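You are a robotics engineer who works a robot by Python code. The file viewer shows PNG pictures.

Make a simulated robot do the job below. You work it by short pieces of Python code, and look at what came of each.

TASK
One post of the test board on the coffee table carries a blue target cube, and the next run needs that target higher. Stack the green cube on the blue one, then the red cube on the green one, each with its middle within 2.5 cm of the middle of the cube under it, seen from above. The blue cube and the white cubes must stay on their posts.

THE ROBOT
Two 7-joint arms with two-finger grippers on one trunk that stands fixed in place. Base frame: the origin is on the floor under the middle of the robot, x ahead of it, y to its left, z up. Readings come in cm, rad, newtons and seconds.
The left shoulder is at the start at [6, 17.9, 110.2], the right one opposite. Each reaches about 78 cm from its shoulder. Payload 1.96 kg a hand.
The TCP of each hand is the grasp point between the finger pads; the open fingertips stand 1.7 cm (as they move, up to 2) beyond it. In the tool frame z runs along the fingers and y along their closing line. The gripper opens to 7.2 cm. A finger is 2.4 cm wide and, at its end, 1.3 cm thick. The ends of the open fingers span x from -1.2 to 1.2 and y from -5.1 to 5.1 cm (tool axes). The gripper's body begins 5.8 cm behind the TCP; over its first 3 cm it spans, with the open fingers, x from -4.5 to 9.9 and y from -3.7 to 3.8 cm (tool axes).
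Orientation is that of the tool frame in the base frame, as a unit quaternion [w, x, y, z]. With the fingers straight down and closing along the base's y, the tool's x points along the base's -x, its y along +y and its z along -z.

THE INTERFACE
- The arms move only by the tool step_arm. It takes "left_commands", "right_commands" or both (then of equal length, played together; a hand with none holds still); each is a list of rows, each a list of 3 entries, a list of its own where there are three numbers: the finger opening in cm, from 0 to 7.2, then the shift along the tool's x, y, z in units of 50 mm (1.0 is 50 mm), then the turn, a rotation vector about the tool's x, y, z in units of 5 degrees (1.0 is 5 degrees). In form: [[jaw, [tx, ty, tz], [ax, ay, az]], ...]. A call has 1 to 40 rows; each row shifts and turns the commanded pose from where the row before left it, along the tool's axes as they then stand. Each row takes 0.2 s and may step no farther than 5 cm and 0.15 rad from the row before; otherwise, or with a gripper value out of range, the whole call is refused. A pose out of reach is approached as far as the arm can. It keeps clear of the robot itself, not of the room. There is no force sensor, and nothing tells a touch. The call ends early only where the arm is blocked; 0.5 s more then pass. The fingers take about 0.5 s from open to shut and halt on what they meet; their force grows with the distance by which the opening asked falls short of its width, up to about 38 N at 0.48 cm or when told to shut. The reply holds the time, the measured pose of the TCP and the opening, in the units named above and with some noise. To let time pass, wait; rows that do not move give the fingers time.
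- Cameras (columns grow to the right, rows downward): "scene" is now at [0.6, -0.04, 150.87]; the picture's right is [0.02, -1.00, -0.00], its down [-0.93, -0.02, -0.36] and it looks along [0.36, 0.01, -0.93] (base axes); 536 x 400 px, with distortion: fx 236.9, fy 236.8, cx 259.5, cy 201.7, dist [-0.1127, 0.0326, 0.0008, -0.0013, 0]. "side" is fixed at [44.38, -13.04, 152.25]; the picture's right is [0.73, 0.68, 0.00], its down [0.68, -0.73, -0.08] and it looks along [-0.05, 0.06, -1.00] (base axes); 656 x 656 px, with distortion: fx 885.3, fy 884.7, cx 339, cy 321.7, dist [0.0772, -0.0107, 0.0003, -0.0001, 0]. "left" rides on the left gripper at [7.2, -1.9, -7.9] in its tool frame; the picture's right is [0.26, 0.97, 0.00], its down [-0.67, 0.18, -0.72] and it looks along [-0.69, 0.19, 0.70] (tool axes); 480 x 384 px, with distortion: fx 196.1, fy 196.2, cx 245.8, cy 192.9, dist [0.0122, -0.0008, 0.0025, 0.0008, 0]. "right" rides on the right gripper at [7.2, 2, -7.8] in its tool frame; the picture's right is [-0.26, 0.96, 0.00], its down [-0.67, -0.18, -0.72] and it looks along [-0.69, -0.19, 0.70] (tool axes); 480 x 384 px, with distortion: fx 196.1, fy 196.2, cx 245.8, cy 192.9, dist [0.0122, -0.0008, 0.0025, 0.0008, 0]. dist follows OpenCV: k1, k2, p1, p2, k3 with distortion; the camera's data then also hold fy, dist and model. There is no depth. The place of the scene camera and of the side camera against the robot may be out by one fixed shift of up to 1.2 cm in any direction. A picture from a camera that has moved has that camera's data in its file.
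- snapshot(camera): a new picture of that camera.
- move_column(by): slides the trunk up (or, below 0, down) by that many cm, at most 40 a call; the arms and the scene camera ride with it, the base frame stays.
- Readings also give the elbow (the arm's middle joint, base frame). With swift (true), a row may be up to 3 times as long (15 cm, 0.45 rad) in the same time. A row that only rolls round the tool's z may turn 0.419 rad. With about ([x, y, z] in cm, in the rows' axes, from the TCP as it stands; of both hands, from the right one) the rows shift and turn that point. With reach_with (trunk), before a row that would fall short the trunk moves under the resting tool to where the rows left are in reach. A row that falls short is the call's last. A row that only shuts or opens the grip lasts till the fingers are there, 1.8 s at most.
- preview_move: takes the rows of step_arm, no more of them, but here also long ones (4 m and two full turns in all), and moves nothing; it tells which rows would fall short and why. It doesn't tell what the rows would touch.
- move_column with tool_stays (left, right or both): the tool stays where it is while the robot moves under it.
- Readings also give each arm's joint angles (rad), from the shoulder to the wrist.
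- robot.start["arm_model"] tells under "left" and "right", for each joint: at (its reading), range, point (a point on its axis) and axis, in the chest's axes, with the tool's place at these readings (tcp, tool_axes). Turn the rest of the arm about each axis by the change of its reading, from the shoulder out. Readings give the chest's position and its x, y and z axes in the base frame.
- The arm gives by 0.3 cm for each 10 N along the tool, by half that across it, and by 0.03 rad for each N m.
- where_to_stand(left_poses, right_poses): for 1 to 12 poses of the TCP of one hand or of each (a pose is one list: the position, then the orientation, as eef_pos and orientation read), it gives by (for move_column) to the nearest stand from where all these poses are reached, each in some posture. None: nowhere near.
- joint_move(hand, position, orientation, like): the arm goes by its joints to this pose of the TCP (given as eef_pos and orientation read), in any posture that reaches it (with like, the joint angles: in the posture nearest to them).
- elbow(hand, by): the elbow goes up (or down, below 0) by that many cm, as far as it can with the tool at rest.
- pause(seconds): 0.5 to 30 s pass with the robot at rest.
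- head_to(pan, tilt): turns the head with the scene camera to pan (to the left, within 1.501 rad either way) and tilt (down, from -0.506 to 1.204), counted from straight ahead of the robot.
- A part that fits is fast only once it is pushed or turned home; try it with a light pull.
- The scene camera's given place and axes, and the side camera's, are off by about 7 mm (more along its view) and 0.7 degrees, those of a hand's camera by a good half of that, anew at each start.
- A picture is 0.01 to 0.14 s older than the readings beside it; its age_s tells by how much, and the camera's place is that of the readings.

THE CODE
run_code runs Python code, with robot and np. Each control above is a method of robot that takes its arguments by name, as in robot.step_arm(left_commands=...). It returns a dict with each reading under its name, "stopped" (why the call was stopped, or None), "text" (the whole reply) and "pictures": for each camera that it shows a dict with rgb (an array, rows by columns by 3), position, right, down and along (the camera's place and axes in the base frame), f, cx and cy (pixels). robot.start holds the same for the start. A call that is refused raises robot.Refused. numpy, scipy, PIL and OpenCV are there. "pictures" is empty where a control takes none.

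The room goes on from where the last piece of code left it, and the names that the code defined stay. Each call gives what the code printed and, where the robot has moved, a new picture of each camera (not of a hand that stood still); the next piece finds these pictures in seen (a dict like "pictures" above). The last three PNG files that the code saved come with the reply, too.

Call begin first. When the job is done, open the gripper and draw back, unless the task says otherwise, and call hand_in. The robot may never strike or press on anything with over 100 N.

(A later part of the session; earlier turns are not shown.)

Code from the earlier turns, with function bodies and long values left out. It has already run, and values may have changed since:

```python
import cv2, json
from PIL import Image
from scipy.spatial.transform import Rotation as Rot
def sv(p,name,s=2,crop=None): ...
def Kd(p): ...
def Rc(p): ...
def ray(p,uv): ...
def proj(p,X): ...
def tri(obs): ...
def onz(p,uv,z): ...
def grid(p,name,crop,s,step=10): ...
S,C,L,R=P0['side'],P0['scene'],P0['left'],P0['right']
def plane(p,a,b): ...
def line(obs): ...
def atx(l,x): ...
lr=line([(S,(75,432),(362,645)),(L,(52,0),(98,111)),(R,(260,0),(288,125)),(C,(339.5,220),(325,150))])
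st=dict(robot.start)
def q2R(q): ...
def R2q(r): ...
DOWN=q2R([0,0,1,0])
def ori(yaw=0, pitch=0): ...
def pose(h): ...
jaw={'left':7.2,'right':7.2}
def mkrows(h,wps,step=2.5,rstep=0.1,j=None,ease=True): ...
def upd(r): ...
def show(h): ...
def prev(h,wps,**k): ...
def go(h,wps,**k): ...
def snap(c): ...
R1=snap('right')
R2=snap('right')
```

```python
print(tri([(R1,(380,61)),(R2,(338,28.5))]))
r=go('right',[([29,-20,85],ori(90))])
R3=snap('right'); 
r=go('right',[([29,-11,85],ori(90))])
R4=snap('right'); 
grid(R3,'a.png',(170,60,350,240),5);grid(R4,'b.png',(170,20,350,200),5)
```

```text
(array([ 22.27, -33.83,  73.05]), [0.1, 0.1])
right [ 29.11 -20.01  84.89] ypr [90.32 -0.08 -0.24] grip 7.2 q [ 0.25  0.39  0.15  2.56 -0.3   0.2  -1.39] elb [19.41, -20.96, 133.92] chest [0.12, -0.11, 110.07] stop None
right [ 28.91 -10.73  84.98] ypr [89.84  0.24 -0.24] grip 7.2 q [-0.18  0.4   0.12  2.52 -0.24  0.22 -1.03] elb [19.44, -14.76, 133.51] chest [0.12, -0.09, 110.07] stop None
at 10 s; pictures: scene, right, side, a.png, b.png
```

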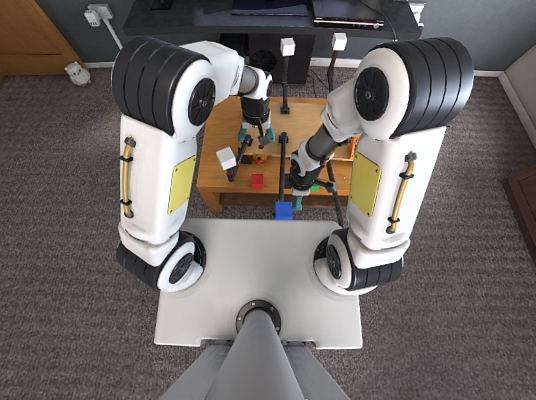

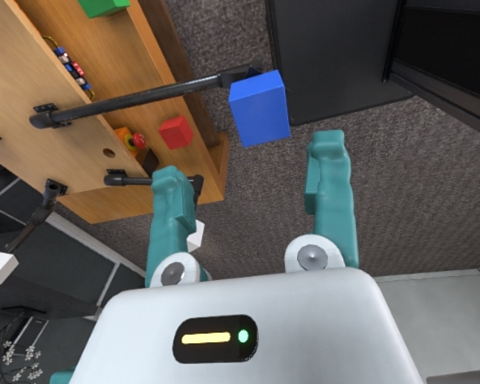

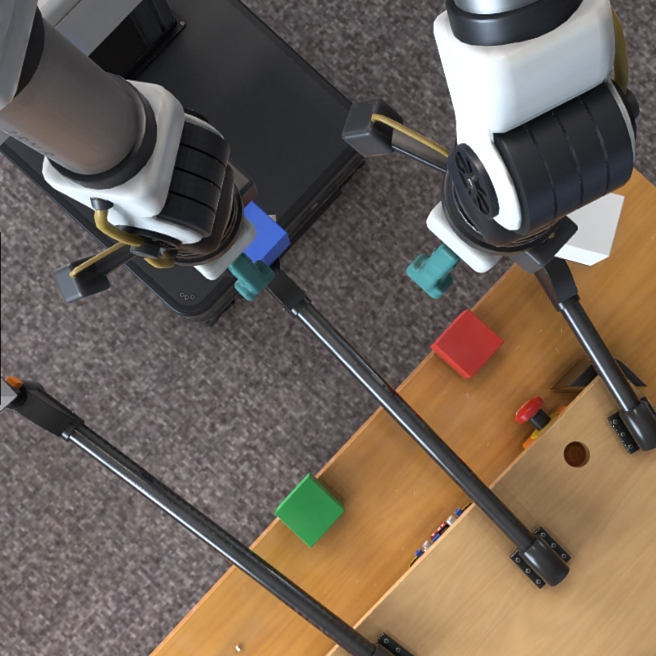

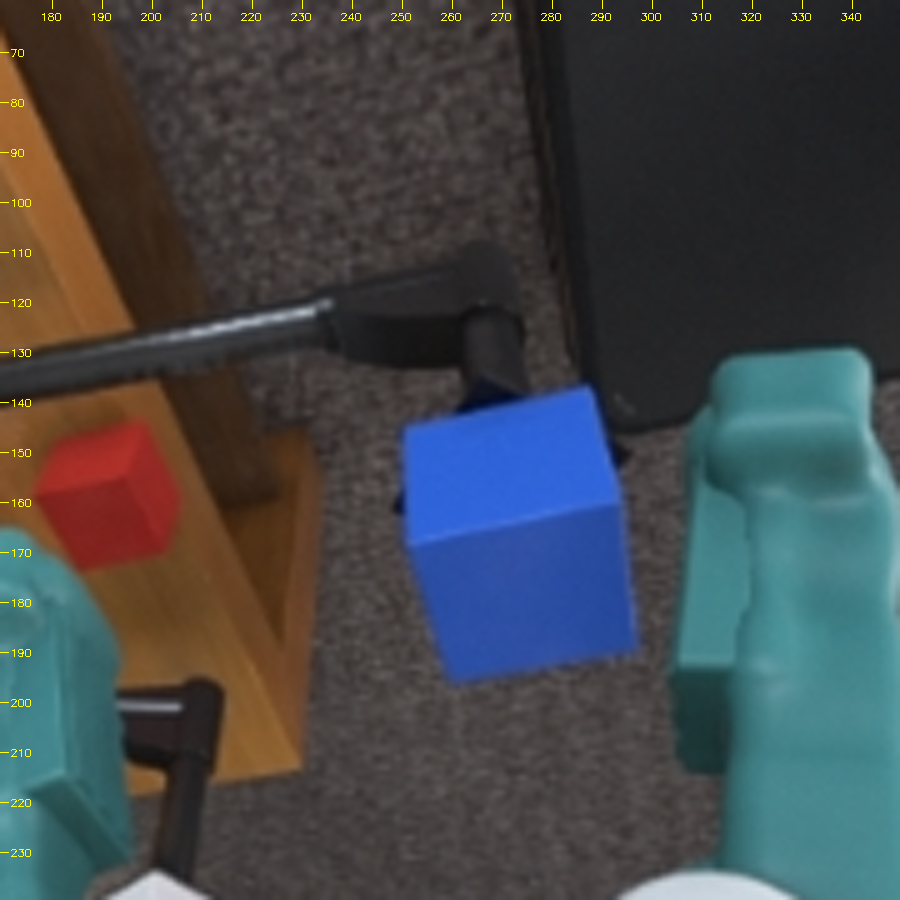

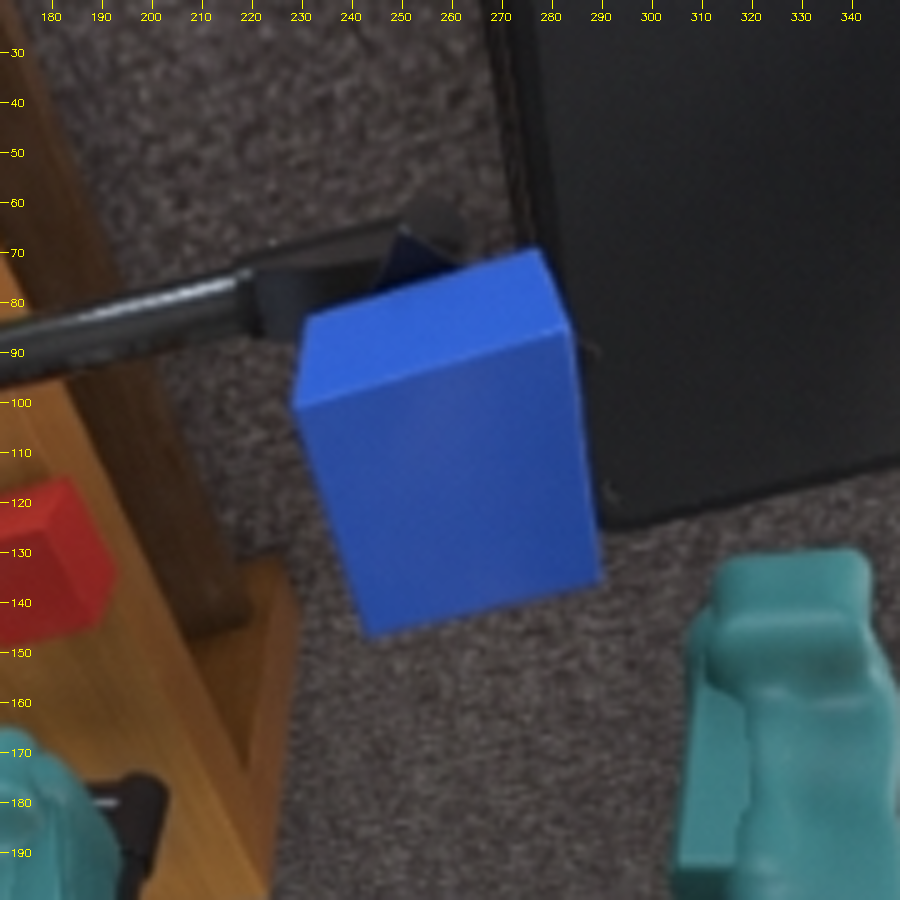

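```python
b3=[(251.5,168.6),(294,159.8),(297.3,189.5),(259.8,196.3),(250,145),(288,136.3)]
b4=[(228.3,101.3),(283.5,84.7),(290,135.7),(243.3,147),(231,82.8),(277.7,69.2)]
for a,b in zip(b3,b4): print(tri([(R3,a),(R4,b)]))
r=go('right',[([28.3,-9,84],ori(0))])
robot.pause(seconds=0.5)
R5=snap('right'); show('right')
grid(R5,'a.png',(190,0,370,180),5)
```

```text
(array([ 30.78, -10.65,  71.54]), [0.02, 0.02])
(array([ 25.04, -10.74,  71.63]), [0.01, 0.01])
(array([25.02, -4.92, 71.47]), [0.0, 0.0])
(array([30.81, -4.91, 71.5 ]), [0.0, 0.0])
(array([ 30.88, -10.7 ,  65.62]), [0.02, 0.02])
(array([ 24.95, -10.56,  65.39]), [0.02, 0.02])
right [28.25 -9.35 84.1 ] ypr [0.34 0.34 0.12] grip 7.2 q [-0.53  0.45 -0.16  2.52  0.36  0.2   0.03] elb [18.84, -10.61, 133.14] chest [0.12, -0.07, 110.07] stop None
right [28.25 -9.35 84.1 ] ypr [0.34 0.34 0.12] grip 7.2 q [-0.53  0.45 -0.16  2.52  0.36  0.2   0.03] elb [18.84, -10.61, 133.14] chest [0.12, -0.07, 110.07] stop None
at 14 s; pictures: scene, right, side, a.png
```

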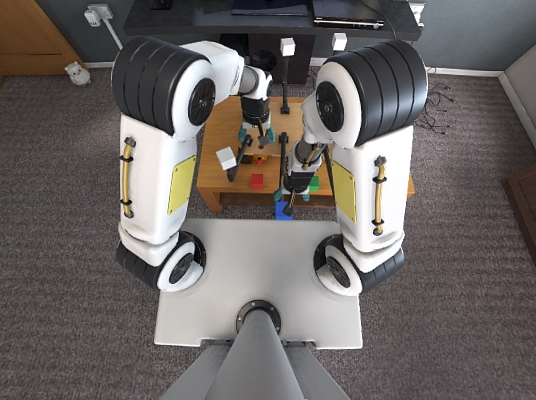

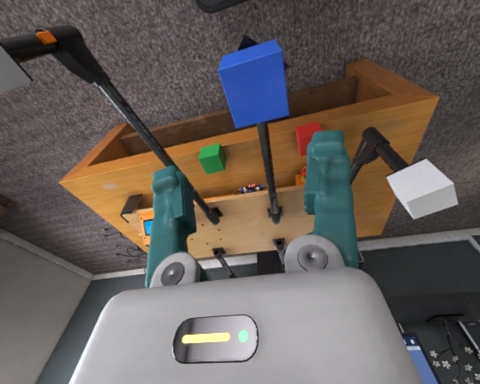

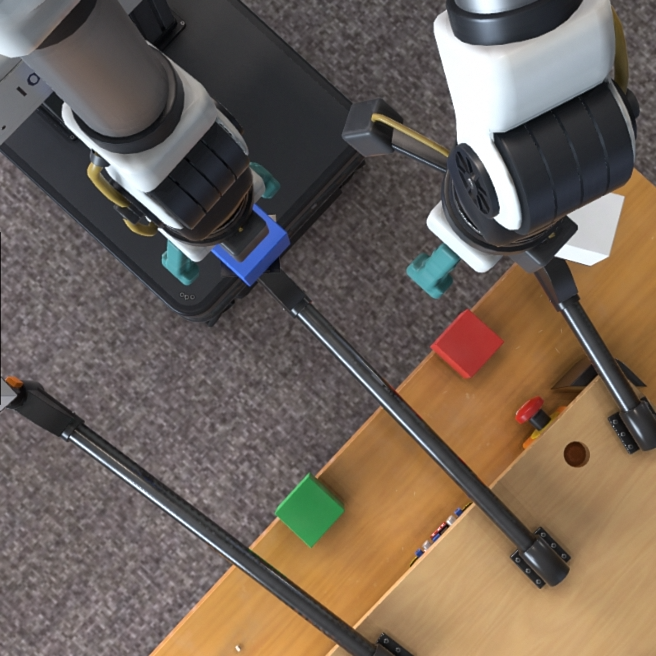

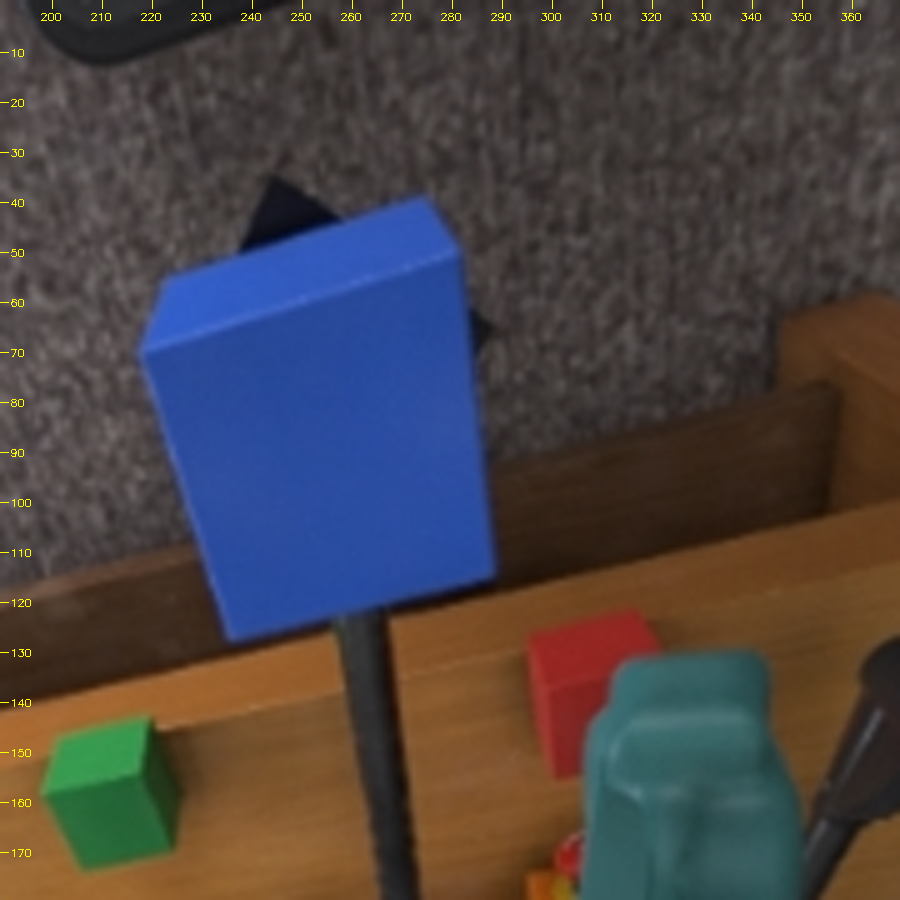

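```python
from scipy.optimize import least_squares
from scipy.ndimage import map_coordinates
from scipy.spatial import ConvexHull
SG=np.array([[a,b,c] for a in(-1,1) for b in(-1,1) for c in(-1,1)],float)
def corners(c,s): # c: x,y,z,yaw(deg)[,pitch,roll]
    e=list(c[3:])+[0]*(6-len(c))
    return np.array(c[:3])+Rot.from_euler('ZYX',e,degrees=True).apply(SG*s/2)
def adj(p,d):
    q=dict(p);M=Rc(p);q['position']=np.array(p['position'])+M.T@d[:3]
    M2=Rot.from_rotvec(np.radians(d[3:])).as_matrix()@M
    q['right'],q['down'],q['along']=M2;return q
def iscol(rgb,c):
    r,g,b=[rgb[...,i].astype(float) for i in range(3)]
    if c=='blue': return (b>1.5*r+5)&(b>1.25*g)&(b>60)
    if c=='green': return (g>1.4*r)&(g>1.25*b)&(g>45)
    if c=='red': return (r>2.3*g)&(r>2*b)&(r>70)&(g<1.45*b+4)
def edges(p,X,col,w=4,ns=9):
    uv=proj(p,X);h=ConvexHull(uv).vertices;im=p['rgb'].astype(float);out=[];cen=uv.mean(0)
    ts=np.arange(-w-2,w+2.01,.25)
    for i,j in zip(h,np.roll(h,-1)):
        if np.abs(SG[i]-SG[j]).sum()>2.1: continue
        d=uv[j]-uv[i];Ln=np.linalg.norm(d)
        if Ln<7: continue
        n=np.array([d[1],-d[0]])/Ln
        if n@(uv[i]-cen)<0:n=-n
        for a in np.linspace(.18,.82,max(2,min(ns,int(Ln/4)))):
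            m=uv[i]+a*d;pts=m+ts[:,None]*n
            if pts.min()<1 or pts[:,0].max()>im.shape[1]-2 or pts[:,1].max()>im.shape[0]-2: continue
            pr=np.stack([map_coordinates(im[...,k],[pts[:,1],pts[:,0]],order=1) for k in range(3)],1)
            ins=iscol(pr,col)
            if not ins[:4].all() or ins[-4:].any(): continue
            k=np.argmin(ins)
            if k<7 or k>len(ts)-8: continue
            ci,co=pr[k-7],pr[k+7]
            if co[1]>1.3*co[0] and co[2]>1.3*co[0] and abs(co[1]-co[2])<25: continue # teal finger
            f=(pr[k-7:k+8]-ci)@(co-ci)/((co-ci)@(co-ci))
            kk=np.argmax(f>.5);t=ts[k-7+kk-1]+.25*(.5-f[kk-1])/(f[kk]-f[kk-1])
            out.append((i,j,m+t*n))
    return out
def eres(p,X,E):
    if not E: return np.zeros(0)
    I=np.array([e[0] for e in E]);J=np.array([e[1] for e in E])
    K,d=Kd(p)
    U=cv2.undistortPoints(np.array([e[2] for e in E])[:,None],K,d)[:,0]
    Xc=(X-p['position'])@Rc(p).T;n=Xc[:,:2]/Xc[:,2:]
    D=n[J]-n[I];V=U-n[I]
    return p['f']*(D[:,0]*V[:,1]-D[:,1]*V[:,0])/np.linalg.norm(D,axis=1)
cams=['right','left','side','scene']
mount={c:np.zeros(6) for c in cams}
cubes={'blue':np.array([27.9,-7.8,68.65,0]),'green':np.array([51.1,-24.9,44.4,0]),'red':np.array([51.7,2.2,44.4,0])}
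size=5.7
def ci(sx,sy,sz): return int((sx>0)*4+(sy>0)*2+(sz>0))
T=[ci(-1,1,1),ci(1,1,1),ci(1,-1,1),ci(-1,-1,1)]
views=[('right',R),('left',L),('side',S),('scene',C),('right',R3),('right',R4),('right',R5),('right',R1),('right',R2)]
man=[]
def add(v,c,idx,uvs):
    for i,u in zip(idx,uvs): man.append((v,c,i,np.array(u,float)))
add(2,'blue',T,[(240.5,190.3),(286.3,232.3),(243.5,277.5),(197.5,235.7)]);add(3,'blue',T,[(275,216),(275,201.3),(291.5,201.5),(291.8,216)])
add(2,'green',T,[(309.5,476),(344,510),(310.5,547),(275,513)]);add(3,'green',T,[(307,185.3),(306.3,175.5),(318,175.5),(319,185.5)])
add(1,'green',T,[(133,33.5),(135.5,62.5),(109,55.5),(103,24)]);add(0,'green',T,[(316.5,43),(316.5,68.5),(294.5,74.5),(292.5,50)])
add(2,'red',T,[(468,308.5),(503.5,341),(471,376),(435,343)]);add(3,'red',T,[(251,183.5),(251,173.7),(262.5,173.7),(262.5,183.5)])
add(1,'red',T,[(253,74),(247.5,97.3),(226,92)]);add(0,'red',T,[(446,3),(437,35.5),(409.5,43.3)])
ix=[ci(1,-1,1),ci(-1,-1,1),ci(-1,1,1),ci(1,1,1),ci(1,-1,-1),ci(-1,-1,-1)]
add(4,'blue',ix,b3);add(5,'blue',ix,b4)
add(6,'blue',T,[(281.7,49.3),(288.7,114.7),(235.5,127.8),(217.5,70)]);add(6,'green',T,[(218,154),(224.3,169.5),(206,173.5),(198,158)])
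def bundle(views,man=None,use=None,w=3):
    global size
    names=list(cubes);nv=len(views)
    def un(x):
        k=len(names)*4
        return {n:x[4*i:4*i+4] for i,n in enumerate(names)},x[k],{c:x[k+1+6*i:k+7+6*i] for i,c in enumerate(cams)},x[k+25:].reshape(nv,6)
    x=np.concatenate([cubes[n] for n in names]+[[size]]+[mount[c] for c in cams]+[np.zeros(6*nv)])
    for it in range(1 if man else 3):
        cb,s,mt,pv=un(x)
        if not man: E={(v,n):edges(adj(p,mt[c]+pv[v]),corners(cb[n],s),n.split('_')[0],w) for v,(c,p) in enumerate(views) for n in (use[v] if use else names)}
        def f(x):
            cb,s,mt,pv=un(x);ps=[adj(p,mt[c]+pv[v]) for v,(c,p) in enumerate(views)];X={n:corners(cb[n],s) for n in names};r=[]
            if man:
                for v,n,i,u in man: r.append((proj(ps[v],X[n][i])[0]-u)/.6)
            else:
                for (v,n),e in E.items(): r.append(eres(ps[v],X[n],e)/.5)
            for c in cams: r.append(mt[c]/np.array([.25]*3+[.25]*3 if c in('left','right') else [.7,.7,.9,.45,.45,.45]))
            for v,(c,p) in enumerate(views): r.append(pv[v]/np.array([.08]*3+[.15]*3 if c!='side' else [.01]*6))
            return np.concatenate(r)
        o=least_squares(f,x,loss='soft_l1');x=o.x
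    cb,s,mt,pv=un(x);cubes.update(cb);mount.update(mt);size=s
    sd=np.sqrt(np.diag(np.linalg.pinv(o.jac.T@o.jac)))
    for i,n in enumerate(names): print(n,cb[n],'sd',sd[4*i:4*i+4])
    print('size',s,'rms',np.sqrt(np.mean(o.fun**2)),len(o.fun));print(mt)
bundle(views,man);bundle(views)
```

```text
blue [27.89 -8.02 68.96  0.05] sd [0.09 0.1  0.3  0.29]
green [ 51.1  -25.    44.4   -0.59] sd [0.19 0.16 0.43 0.47]
red [51.62  2.23 44.36 -0.24] sd [0.21 0.2  0.55 0.53]
size 5.679926776971885 rms 0.4638989517717321 194
{'right': array([-0.01, -0.03,  0.06, -0.01, -0.06,  0.06]), 'left': array([ 0.02,  0.04, -0.11, -0.03, -0.01,  0.05]), 'side': array([-0.31, -0.5 ,  0.47, -0.02, -0.31, -0.09]), 'scene': array([ 0.18,  0.17,  0.02,  0.38,  0.03, -0.1 ])}
blue [27.87 -7.94 68.85  0.1 ] sd [0.09 0.1  0.28 0.28]
green [ 51.07 -24.68  43.89  -0.1 ] sd [0.14 0.13 0.36 0.38]
red [51.68  2.77 43.88  0.05] sd [0.16 0.19 0.39 0.42]
size 5.759978239826647 rms 0.7692875397342276 679
{'right': array([-0.06, -0.03,  0.23, -0.11, -0.36, -0.08]), 'left': array([ 0.56,  0.05, -0.26,  0.  , -0.11,  0.06]), 'side': array([-1.38,  0.19,  0.76, -0.59, -1.08, -0.03]), 'scene': array([ 0.57,  0.38, -0.67,  0.36,  0.42, -0.06])}
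at 14 s; pictures: none, as the robot has not moved
```

```python
bundle(views,man)
def tile(cam,p,n,c=None,sz=300):
    q=adj(p,mount[cam]);X=corners(cubes[n] if c is None else c,size);uv=proj(q,X);m=uv.mean(0);h=max(np.ptp(uv,axis=0).max()*.7,12);s=sz/(2*h)
    M=np.array([[s,0,sz/2-s*m[0]],[0,s,sz/2-s*m[1]]]);im=cv2.warpAffine(p['rgb'],M,(sz,sz),flags=cv2.INTER_CUBIC)
    for u in uv: cv2.circle(im,tuple(((u-m)*s+sz/2).astype(int).tolist()),3,(255,255,255),1)
    E=edges(q,X,n.split('_')[0],3)
    for e in E: cv2.circle(im,tuple(((e[2]-m)*s+sz/2).astype(int).tolist()),2,(255,255,0),-1)
    r=eres(q,X,E);cv2.putText(im,'%s %d %.2f'%(cam,len(E),r.mean() if len(r) else 0),(4,14),0,.5,(255,255,255),1)
    return im
Image.fromarray(np.vstack([np.hstack([tile(*views[v],n) for v in vs]) for n,vs in [('blue',(2,3,5,6)),('green',(0,1,2,3)),('red',(0,1,2,3))]])).save('a.png')
```

```text
blue [27.89 -8.02 68.96  0.05] sd [0.09 0.1  0.3  0.29]
green [ 51.1  -25.    44.4   -0.59] sd [0.19 0.16 0.43 0.47]
red [51.62  2.23 44.36 -0.24] sd [0.21 0.2  0.55 0.53]
size 5.679926910901298 rms 0.46389892486516787 194
{'right': array([-0.01, -0.03,  0.06, -0.01, -0.06,  0.06]), 'left': array([ 0.02,  0.04, -0.11, -0.03, -0.01,  0.05]), 'side': array([-0.31, -0.5 ,  0.47, -0.02, -0.31, -0.09]), 'scene': array([ 0.18,  0.17,  0.02,  0.38,  0.03, -0.1 ])}
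at 14 s; pictures: a.png
```

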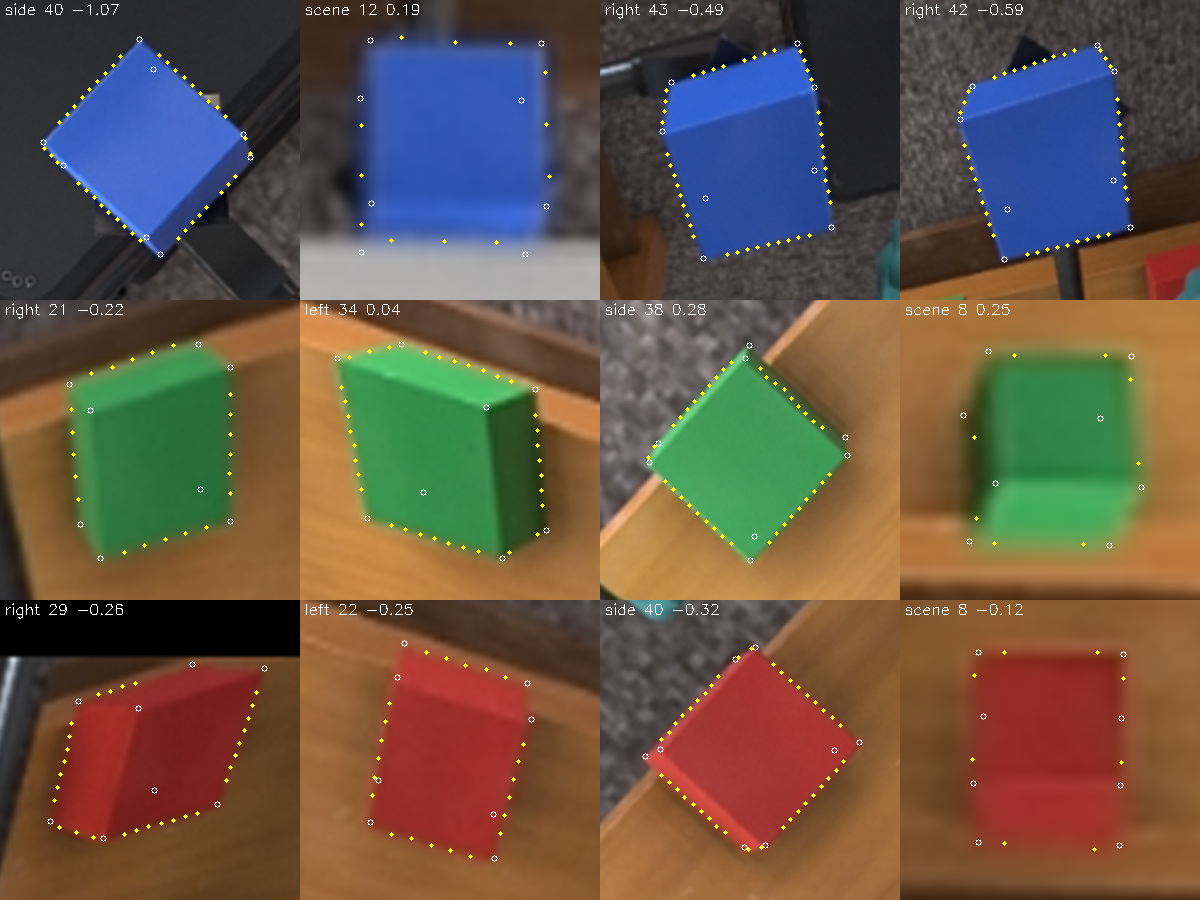

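```python
print(robot.where_to_stand(right_poses=[[51.1,-25,44.8,0,0,1,0],[51.1,-25,60,0,0,1,0]])['text'])
go('left',[([36,32,97],ori(0))])
go('right',[([44,-23,92],ori(0))])
```

```text
by: -40.0
left [35.85 31.94 96.94] ypr [ 0.    0.   -0.23] grip 7.18 q [ 0.11  0.21 -0.35  2.18  0.1   0.77 -0.53] elb [14.63, 20.11, 135.98] chest [0.04, 0.07, 110.03] stop None
right [ 43.88 -23.17  92.08] ypr [-0.11  0.    0.  ] grip 7.2 q [-0.13  0.49 -0.31  1.97  0.22  0.71 -0.31] elb [21.66, -17.06, 132.54] chest [0.09, 0.02, 110.03] stop None
at 20 s; pictures: scene, right, left, side
```

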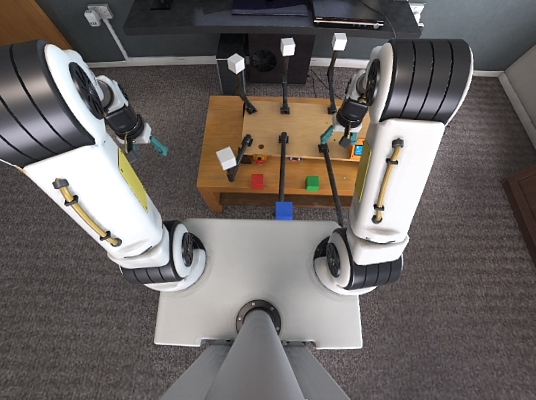

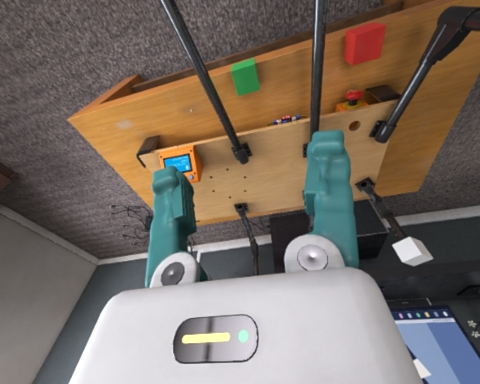

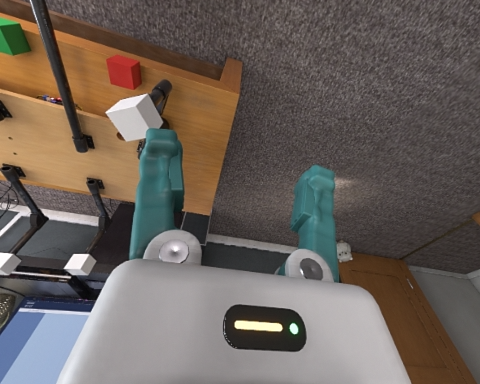

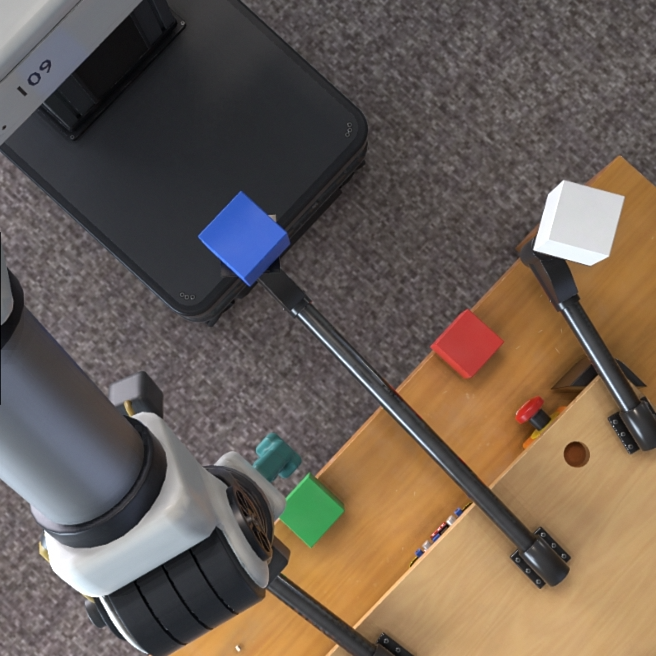

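```python
AM=robot.start['arm_model']
def fk(h,q,cz=110.1):
    m=AM[h];Rm=np.eye(3);t=np.zeros(3);pts=[]
    for i in range(7):
        p=np.array(m['point'][i]);pts.append(Rm@p+t)
        r=Rot.from_rotvec(np.array(m['axis'][i])*(q[i]-m['at'][i])).as_matrix()
        t=t+Rm@(p-r@p);Rm=Rm@r
    o=np.array([.1,-.05,cz])
    return Rm@np.array(m['tcp'])+t+o,Rot.from_matrix(Rm@np.array(m['tool_axes']).T),np.array(pts)+o
print(fk('right',st['right_joint angles'])[0],st['right_eef_pos'])
def ik(h,p,r,cz,q0):
    rg=np.array(AM[h]['range']);q0=np.array(q0)
    def f(q):
        a,b,_=fk(h,q,cz);return np.r_[a-p,30*(b*r.inv()).as_rotvec(),.1*q[2],.02*(q-q0)]
    o=least_squares(f,np.clip(q0,rg[:,0]+.01,rg[:,1]-.01),bounds=(rg[:,0],rg[:,1]));return o.x,np.linalg.norm(o.fun[:6])
for cz in (95,90,85,80,75,70):
  for pit in (0,10,20):
    q,e=ik('right',np.array([51.1,-25,44.8]),ori(0,pit),cz,st['right_joint angles']);print(cz,pit,q,round(e,2),fk('right',q,cz)[2][3])
W=[onz(seen['side'],uv,71.8) for uv in [(563,180),(624,196),(609,256),(548,241)]];print(W)
```

```text
[ 43.75 -23.14  92.35] [43.88, -23.17, 92.08]
95 0 [ 0.14  1.69 -0.03  0.9   0.06  0.55 -0.19] 0.0 [ 32.01 -21.57  88.41]
95 10 [ 0.15  1.61 -0.02  1.12  0.2   0.24 -0.34] 0.0 [ 32.41 -22.01  90.61]
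95 20 [ 0.26  1.58  0.1   1.27  0.02 -0.04 -0.3 ] 0.0 [ 32.01 -24.45  91.3 ]
90 0 [ 0.13  1.48 -0.03  1.14  0.07  0.52 -0.2 ] 0.0 [ 32.83 -21.57  89.02]
90 10 [ 0.15  1.42 -0.02  1.33  0.21  0.23 -0.35] 0.0 [ 32.77 -22.05  90.81]
90 20 [ 0.26  1.4   0.09  1.46  0.02 -0.05 -0.28] 0.0 [ 32.22 -24.55  91.39]
85 0 [ 0.13  1.31 -0.03  1.31  0.07  0.53 -0.2 ] 0.0 [ 32.59 -21.48  88.84]
85 10 [ 0.15  1.24 -0.02  1.48  0.2   0.25 -0.34] 0.0 [ 32.24 -21.91  90.5 ]
85 20 [ 0.27  1.22  0.09  1.61  0.08 -0.03 -0.33] 0.0 [ 31.59 -24.44  91.11]
80 0 [ 0.13  1.15 -0.03  1.43  0.06  0.57 -0.2 ] 0.0 [ 31.65 -21.34  88.1 ]
80 10 [ 0.15  1.08 -0.03  1.6   0.18  0.3  -0.32] 0.0 [ 31.04 -21.65  89.74]
80 20 [ 0.26  1.05  0.09  1.73  0.2   0.02 -0.43] 0.0 [ 30.28 -23.96  90.46]
75 0 [ 0.13  1.   -0.03  1.52  0.05  0.63 -0.19] 0.0 [ 30.2  -21.15  86.84]
75 10 [ 0.15  0.93 -0.03  1.68  0.15  0.36 -0.29] 0.0 [ 29.29 -21.34  88.51]
75 20 [ 0.23  0.89  0.05  1.82  0.33  0.1  -0.53] 0.0 [ 28.49 -22.81  89.39]
70 0 [ 0.13  0.86 -0.03  1.57  0.04  0.71 -0.18] 0.0 [ 28.4  -20.93  85.05]
70 10 [ 0.15  0.79 -0.03  1.74  0.11  0.45 -0.26] 0.0 [ 27.17 -21.01  86.74]
70 20 [ 0.19  0.74  0.    1.88  0.32  0.19 -0.49] 0.0 [ 26.22 -21.61  87.76]
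[array([46.35, 15.1 , 71.8 ]), array([51.41, 17.72, 71.8 ]), array([54.09, 12.67, 71.8 ]), array([49.11,  9.98, 71.8 ])]
at 20 s; pictures: none, as the robot has not moved
```

```python
upd(robot.move_column(by=-20));show('right');show('left')
prev('right',[([51.1,-25,62],ori(0)),([51.1,-25,44.8],ori(0))])
go('right',[([51.1,-25,62],ori(0))])
R6=snap('right');show('right')
Image.fromarray(tile('right',R6,'green',sz=600)).save('a.png')
```

```text
right [ 43.84 -23.14  72.28] ypr [-0.11 -0.11  0.  ] grip 7.2 q [-0.15  0.49 -0.34  1.97  0.24  0.72 -0.32] elb [21.68, -16.64, 112.56] chest [0.12, 0.07, 90.14] stop None
left [35.82 32.04 76.94] ypr [ 0.    0.   -0.23] grip 7.18 q [ 0.09  0.21 -0.37  2.18  0.11  0.77 -0.54] elb [14.33, 19.88, 116.08] chest [0.12, 0.07, 90.14] stop None
every row is in reach
right [ 51.24 -24.86  61.86] ypr [-0.11  0.    0.  ] grip 7.2 q [-0.03  0.95 -0.24  1.55  0.32  0.68 -0.36] elb [30.18, -17.81, 103.26] chest [0.15, 0.06, 90.14] stop None
right [ 51.24 -24.86  61.86] ypr [-0.11  0.    0.  ] grip 7.2 q [-0.03  0.95 -0.24  1.55  0.32  0.68 -0.36] elb [30.18, -17.81, 103.26] chest [0.15, 0.06, 90.14] stop None
at 25 s; pictures: scene, right, left, side, a.png
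```

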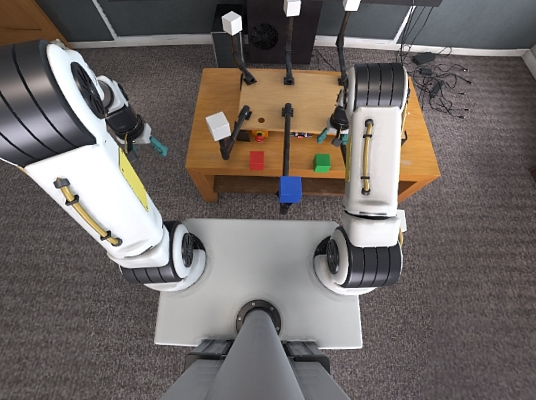

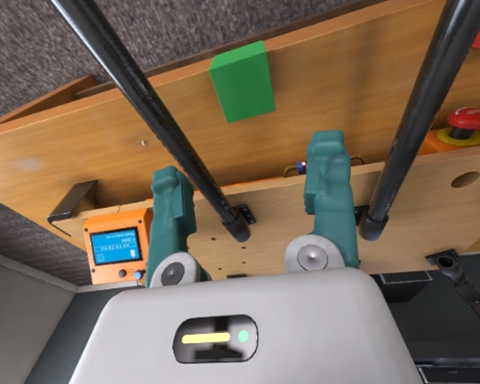

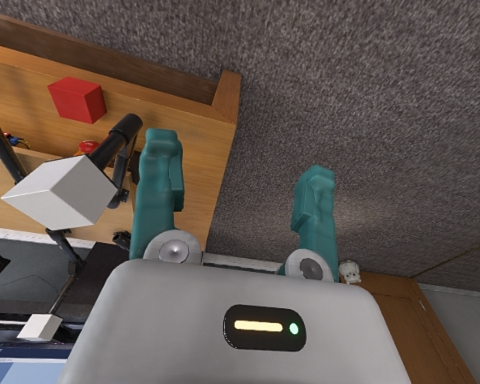

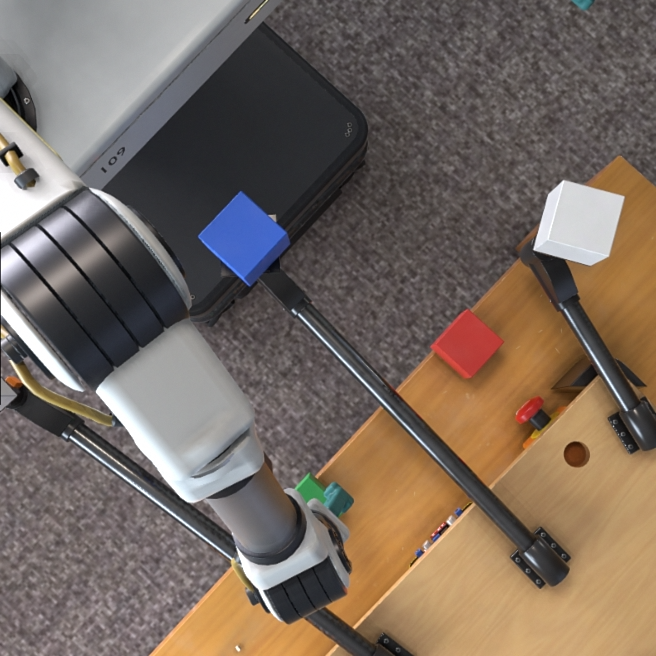

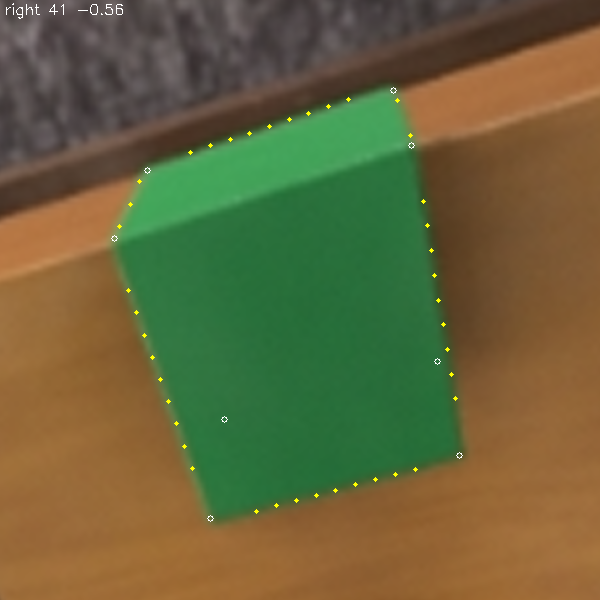

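```python
go('right',[([51.1,-24.9,54],ori(0))],step=1.5)
R7=snap('right');show('right')
def over(cam,p,polys,s=2.5):
    q=adj(p,mount[cam]);im=cv2.resize(p['rgb'],None,fx=s,fy=s,interpolation=cv2.INTER_CUBIC)
    for P in polys:
        for u in proj(q,P): cv2.circle(im,tuple(((u+.5)*s).astype(int).tolist()),3,(255,255,0),1)
    return im
rod=np.array([atx(lr,x) for x in range(44,70,2)])
Image.fromarray(over('right',R7,[rod,corners(cubes['green'],size)])).save('a.png')
```

```text
right [ 51.05 -25.17  54.13] ypr [-0.11 -0.11  0.  ] grip 7.2 q [ 0.02  1.17 -0.19  1.43  0.34  0.57 -0.38] elb [32.16, -19.16, 97.48] chest [0.15, 0.06, 90.14] stop None
right [ 51.05 -25.17  54.13] ypr [-0.11 -0.11  0.  ] grip 7.2 q [ 0.02  1.17 -0.19  1.43  0.34  0.57 -0.38] elb [32.16, -19.16, 97.48] chest [0.15, 0.06, 90.14] stop None
at 28 s; pictures: scene, right, side, a.png
```

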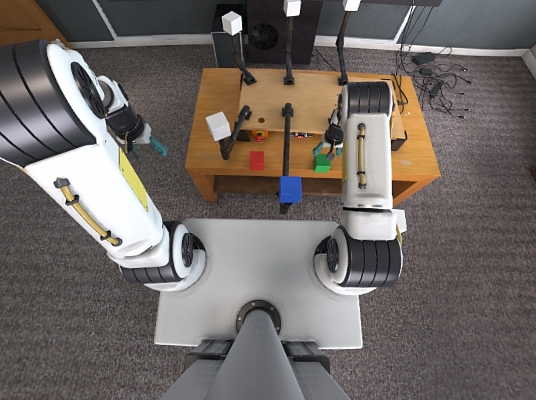

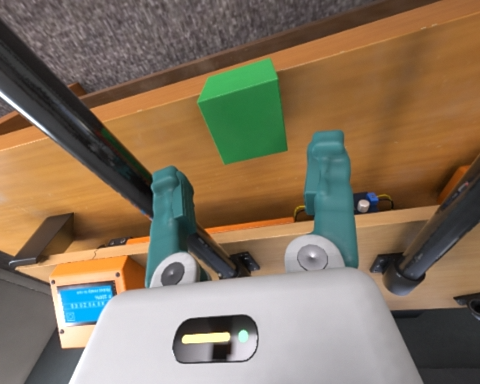

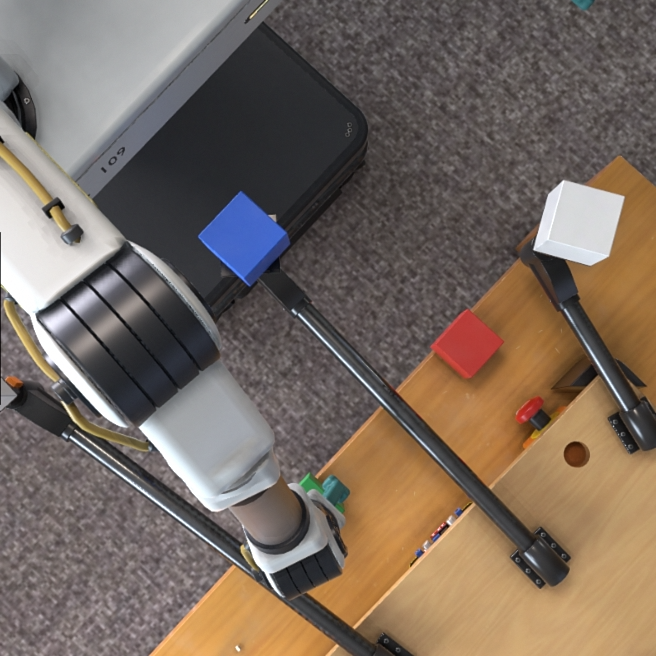

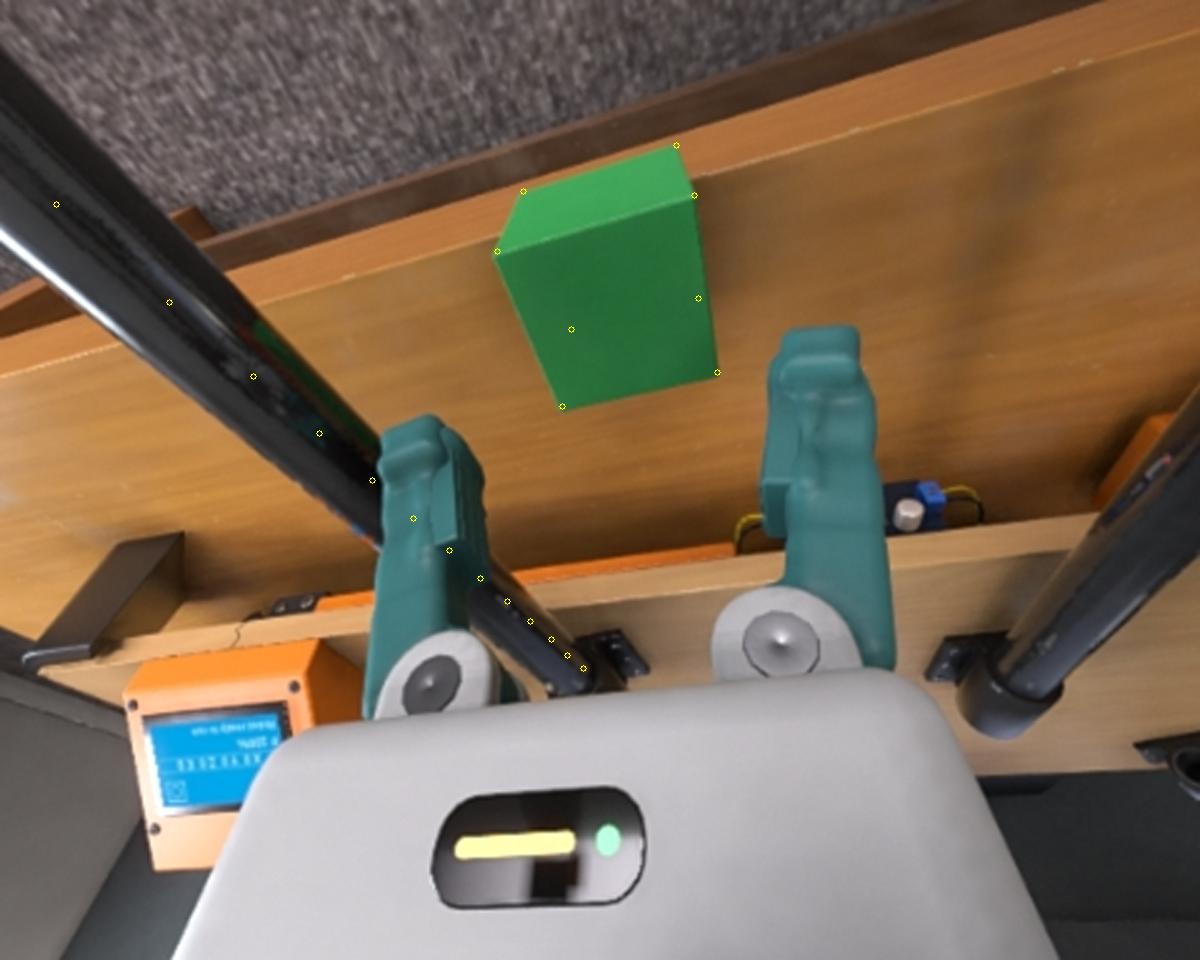

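```python
def meas(h,n=4):
    ps=[];rs=[]
    for i in range(n):
        p=snap(h);a,b=pose(h);ps.append(a);rs.append(b.as_quat())
    st[h+'_eef_pos']=np.mean(ps,0);st[h+'_orientation']=R2q(Rot.from_quat(rs).mean())
    show(h);print('sd',np.std(ps,0));return p
meas('right')
go('right',[([51.1,-24.95,49.5],ori(0))],step=1.0)
R8=meas('right')
Image.fromarray(over('right',R8,[rod,corners(cubes['green'],size)])).save('a.png')
```

```text
right [ 51.05 -25.17  54.13] ypr [-0.11 -0.11  0.  ] grip 7.2 q [ 0.02  1.17 -0.19  1.43  0.34  0.57 -0.38] elb [32.16, -19.16, 97.48] chest [0.15, 0.06, 90.14] stop None
sd [0. 0. 0.]
right [ 51.18 -25.    49.42] ypr [-0.11  0.    0.  ] grip 7.2 q [ 0.03  1.32 -0.18  1.31  0.34  0.54 -0.37] elb [32.91, -19.29, 93.75] chest [0.15, 0.06, 90.14] stop None
right [ 51.18 -25.    49.42] ypr [-0.11  0.    0.  ] grip 7.2 q [ 0.03  1.32 -0.18  1.31  0.34  0.54 -0.37] elb [32.91, -19.29, 93.75] chest [0.15, 0.06, 90.14] stop None
sd [0. 0. 0.]
at 29 s; pictures: scene, right, side, a.png
```

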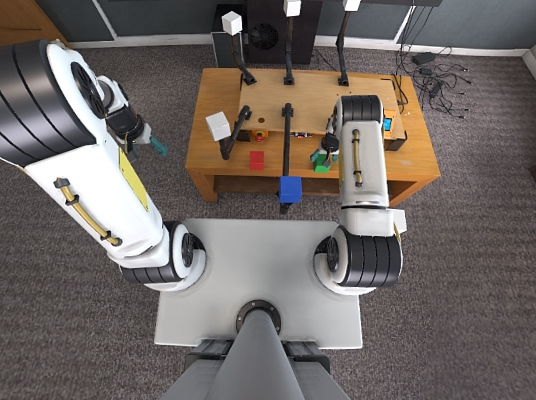

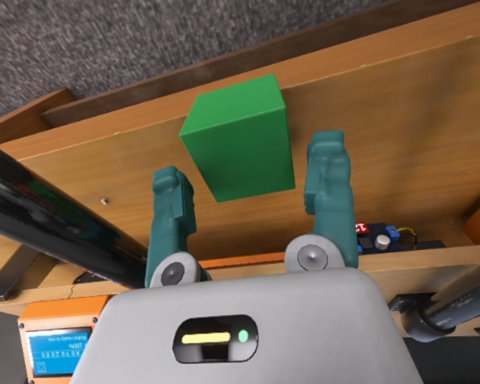

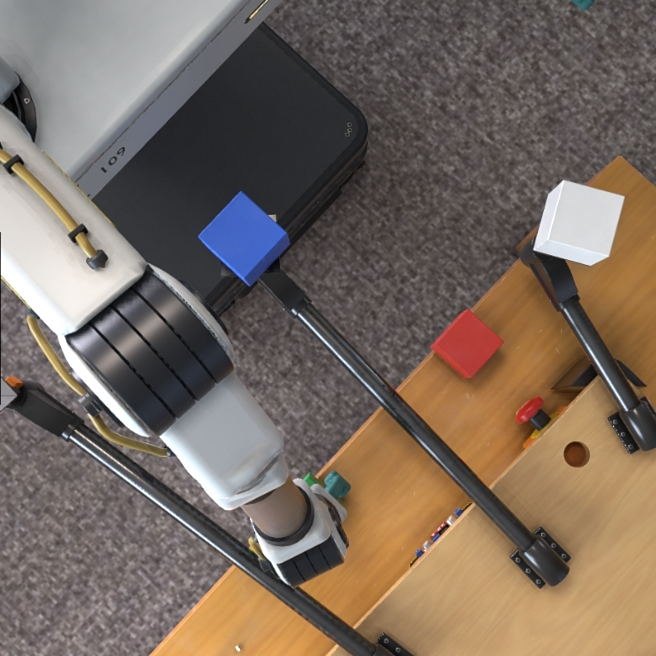

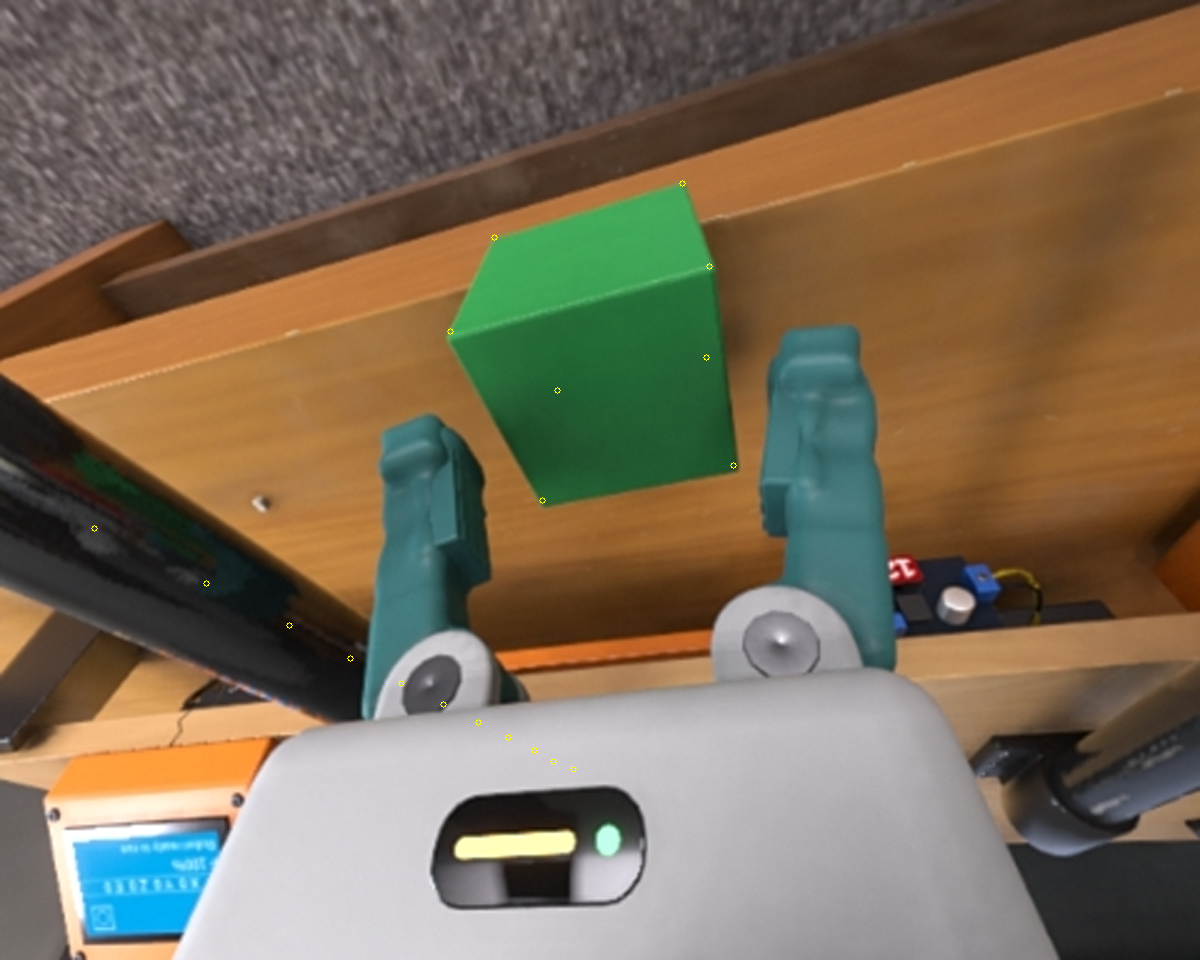

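```python
def rel(h,d,**k):
    p,r=pose(h);return go(h,[(p+np.array(d,float),None)],**k)
rel('right',[0,0,-4.55],step=0.8)
R9=snap('right')
Image.fromarray(over('right',R9,[corners(cubes['green'],size)])).save('a.png')
```

```text
right [ 51.13 -24.9   45.74] ypr [ 0.   -0.34 -0.11] grip 7.27 q [ 0.04  1.46 -0.17  1.18  0.34  0.52 -0.36] elb [33.25, -19.56, 90.03] chest [-0.01, 0.01, 90.36] stop None
at 31 s; pictures: scene, right, side, a.png
```

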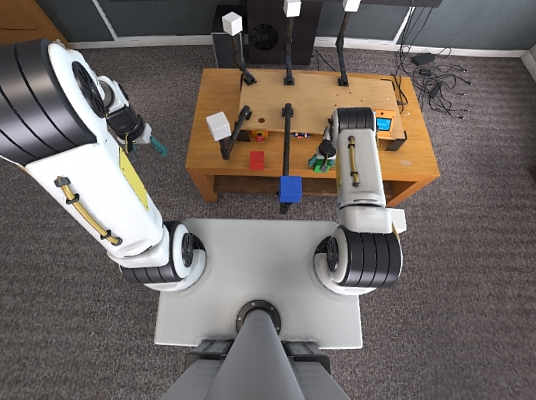

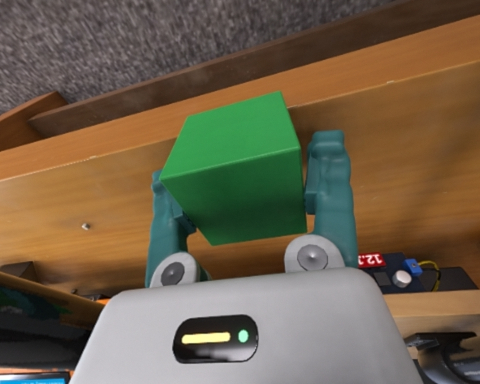

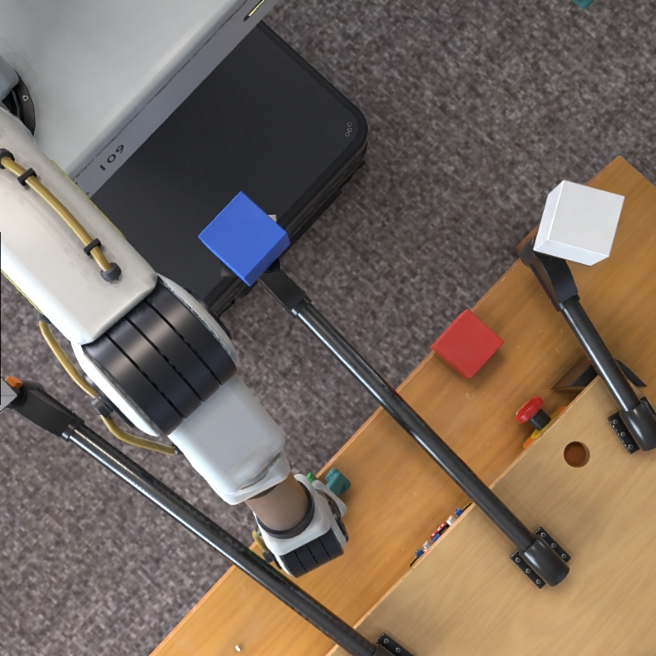

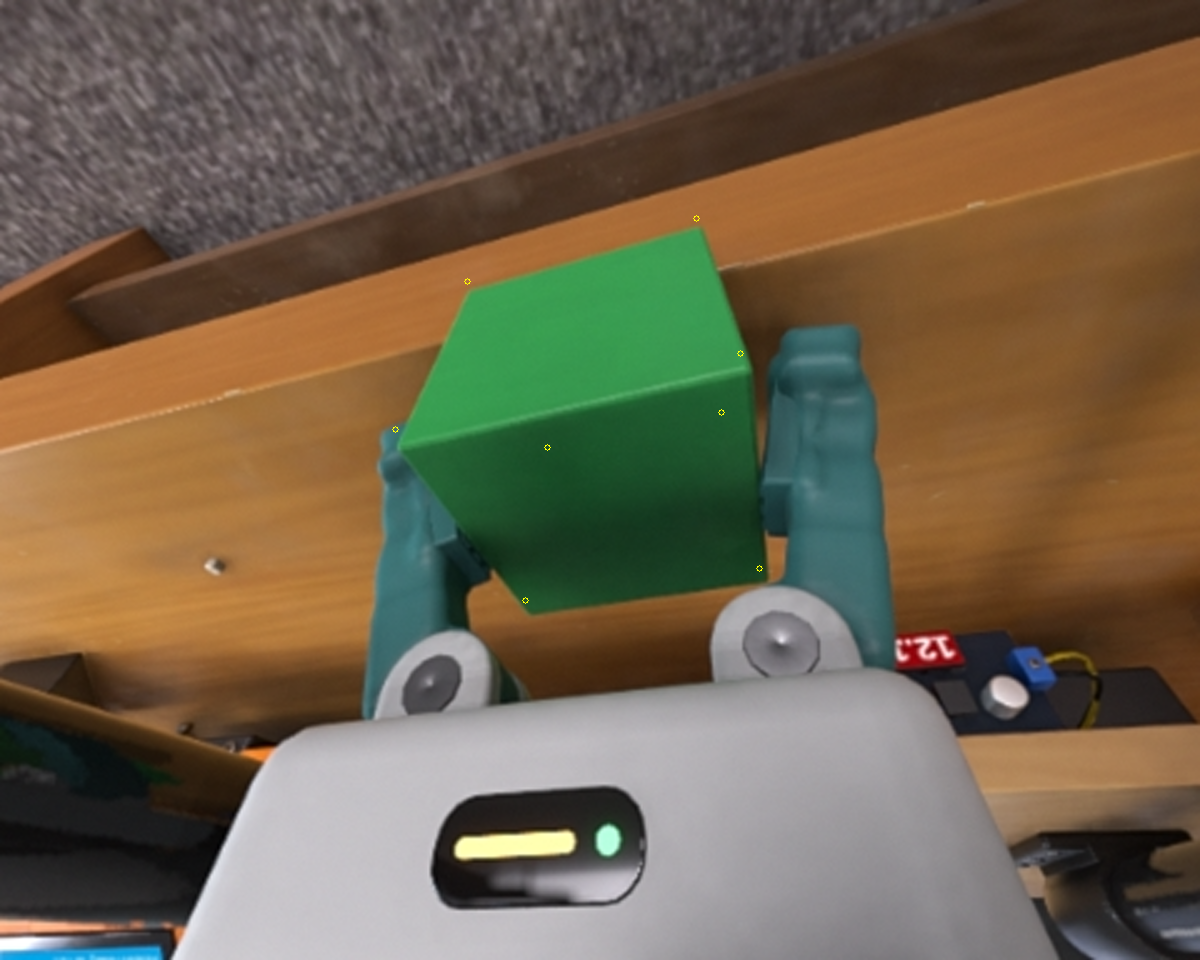

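```python
print(st['text'])
q9=dict(st)
rel('right',[0,0,1.5],step=0.8)
R10=snap('right')
Image.fromarray(over('right',R10,[corners(cubes['green'],size)])).save('a.png')
grid(R9,'b.png',(130,80,380,300),4)
```

```text
taken
right [ 51.18 -24.76  46.38] ypr [-0.11 -0.11  0.11] grip 7.34 q [ 0.04  1.43 -0.17  1.22  0.34  0.52 -0.36] elb [33.11, -19.43, 90.88] chest [0.12, 0.04, 90.15] stop None
at 32 s; pictures: scene, right, side, a.png, b.png
```

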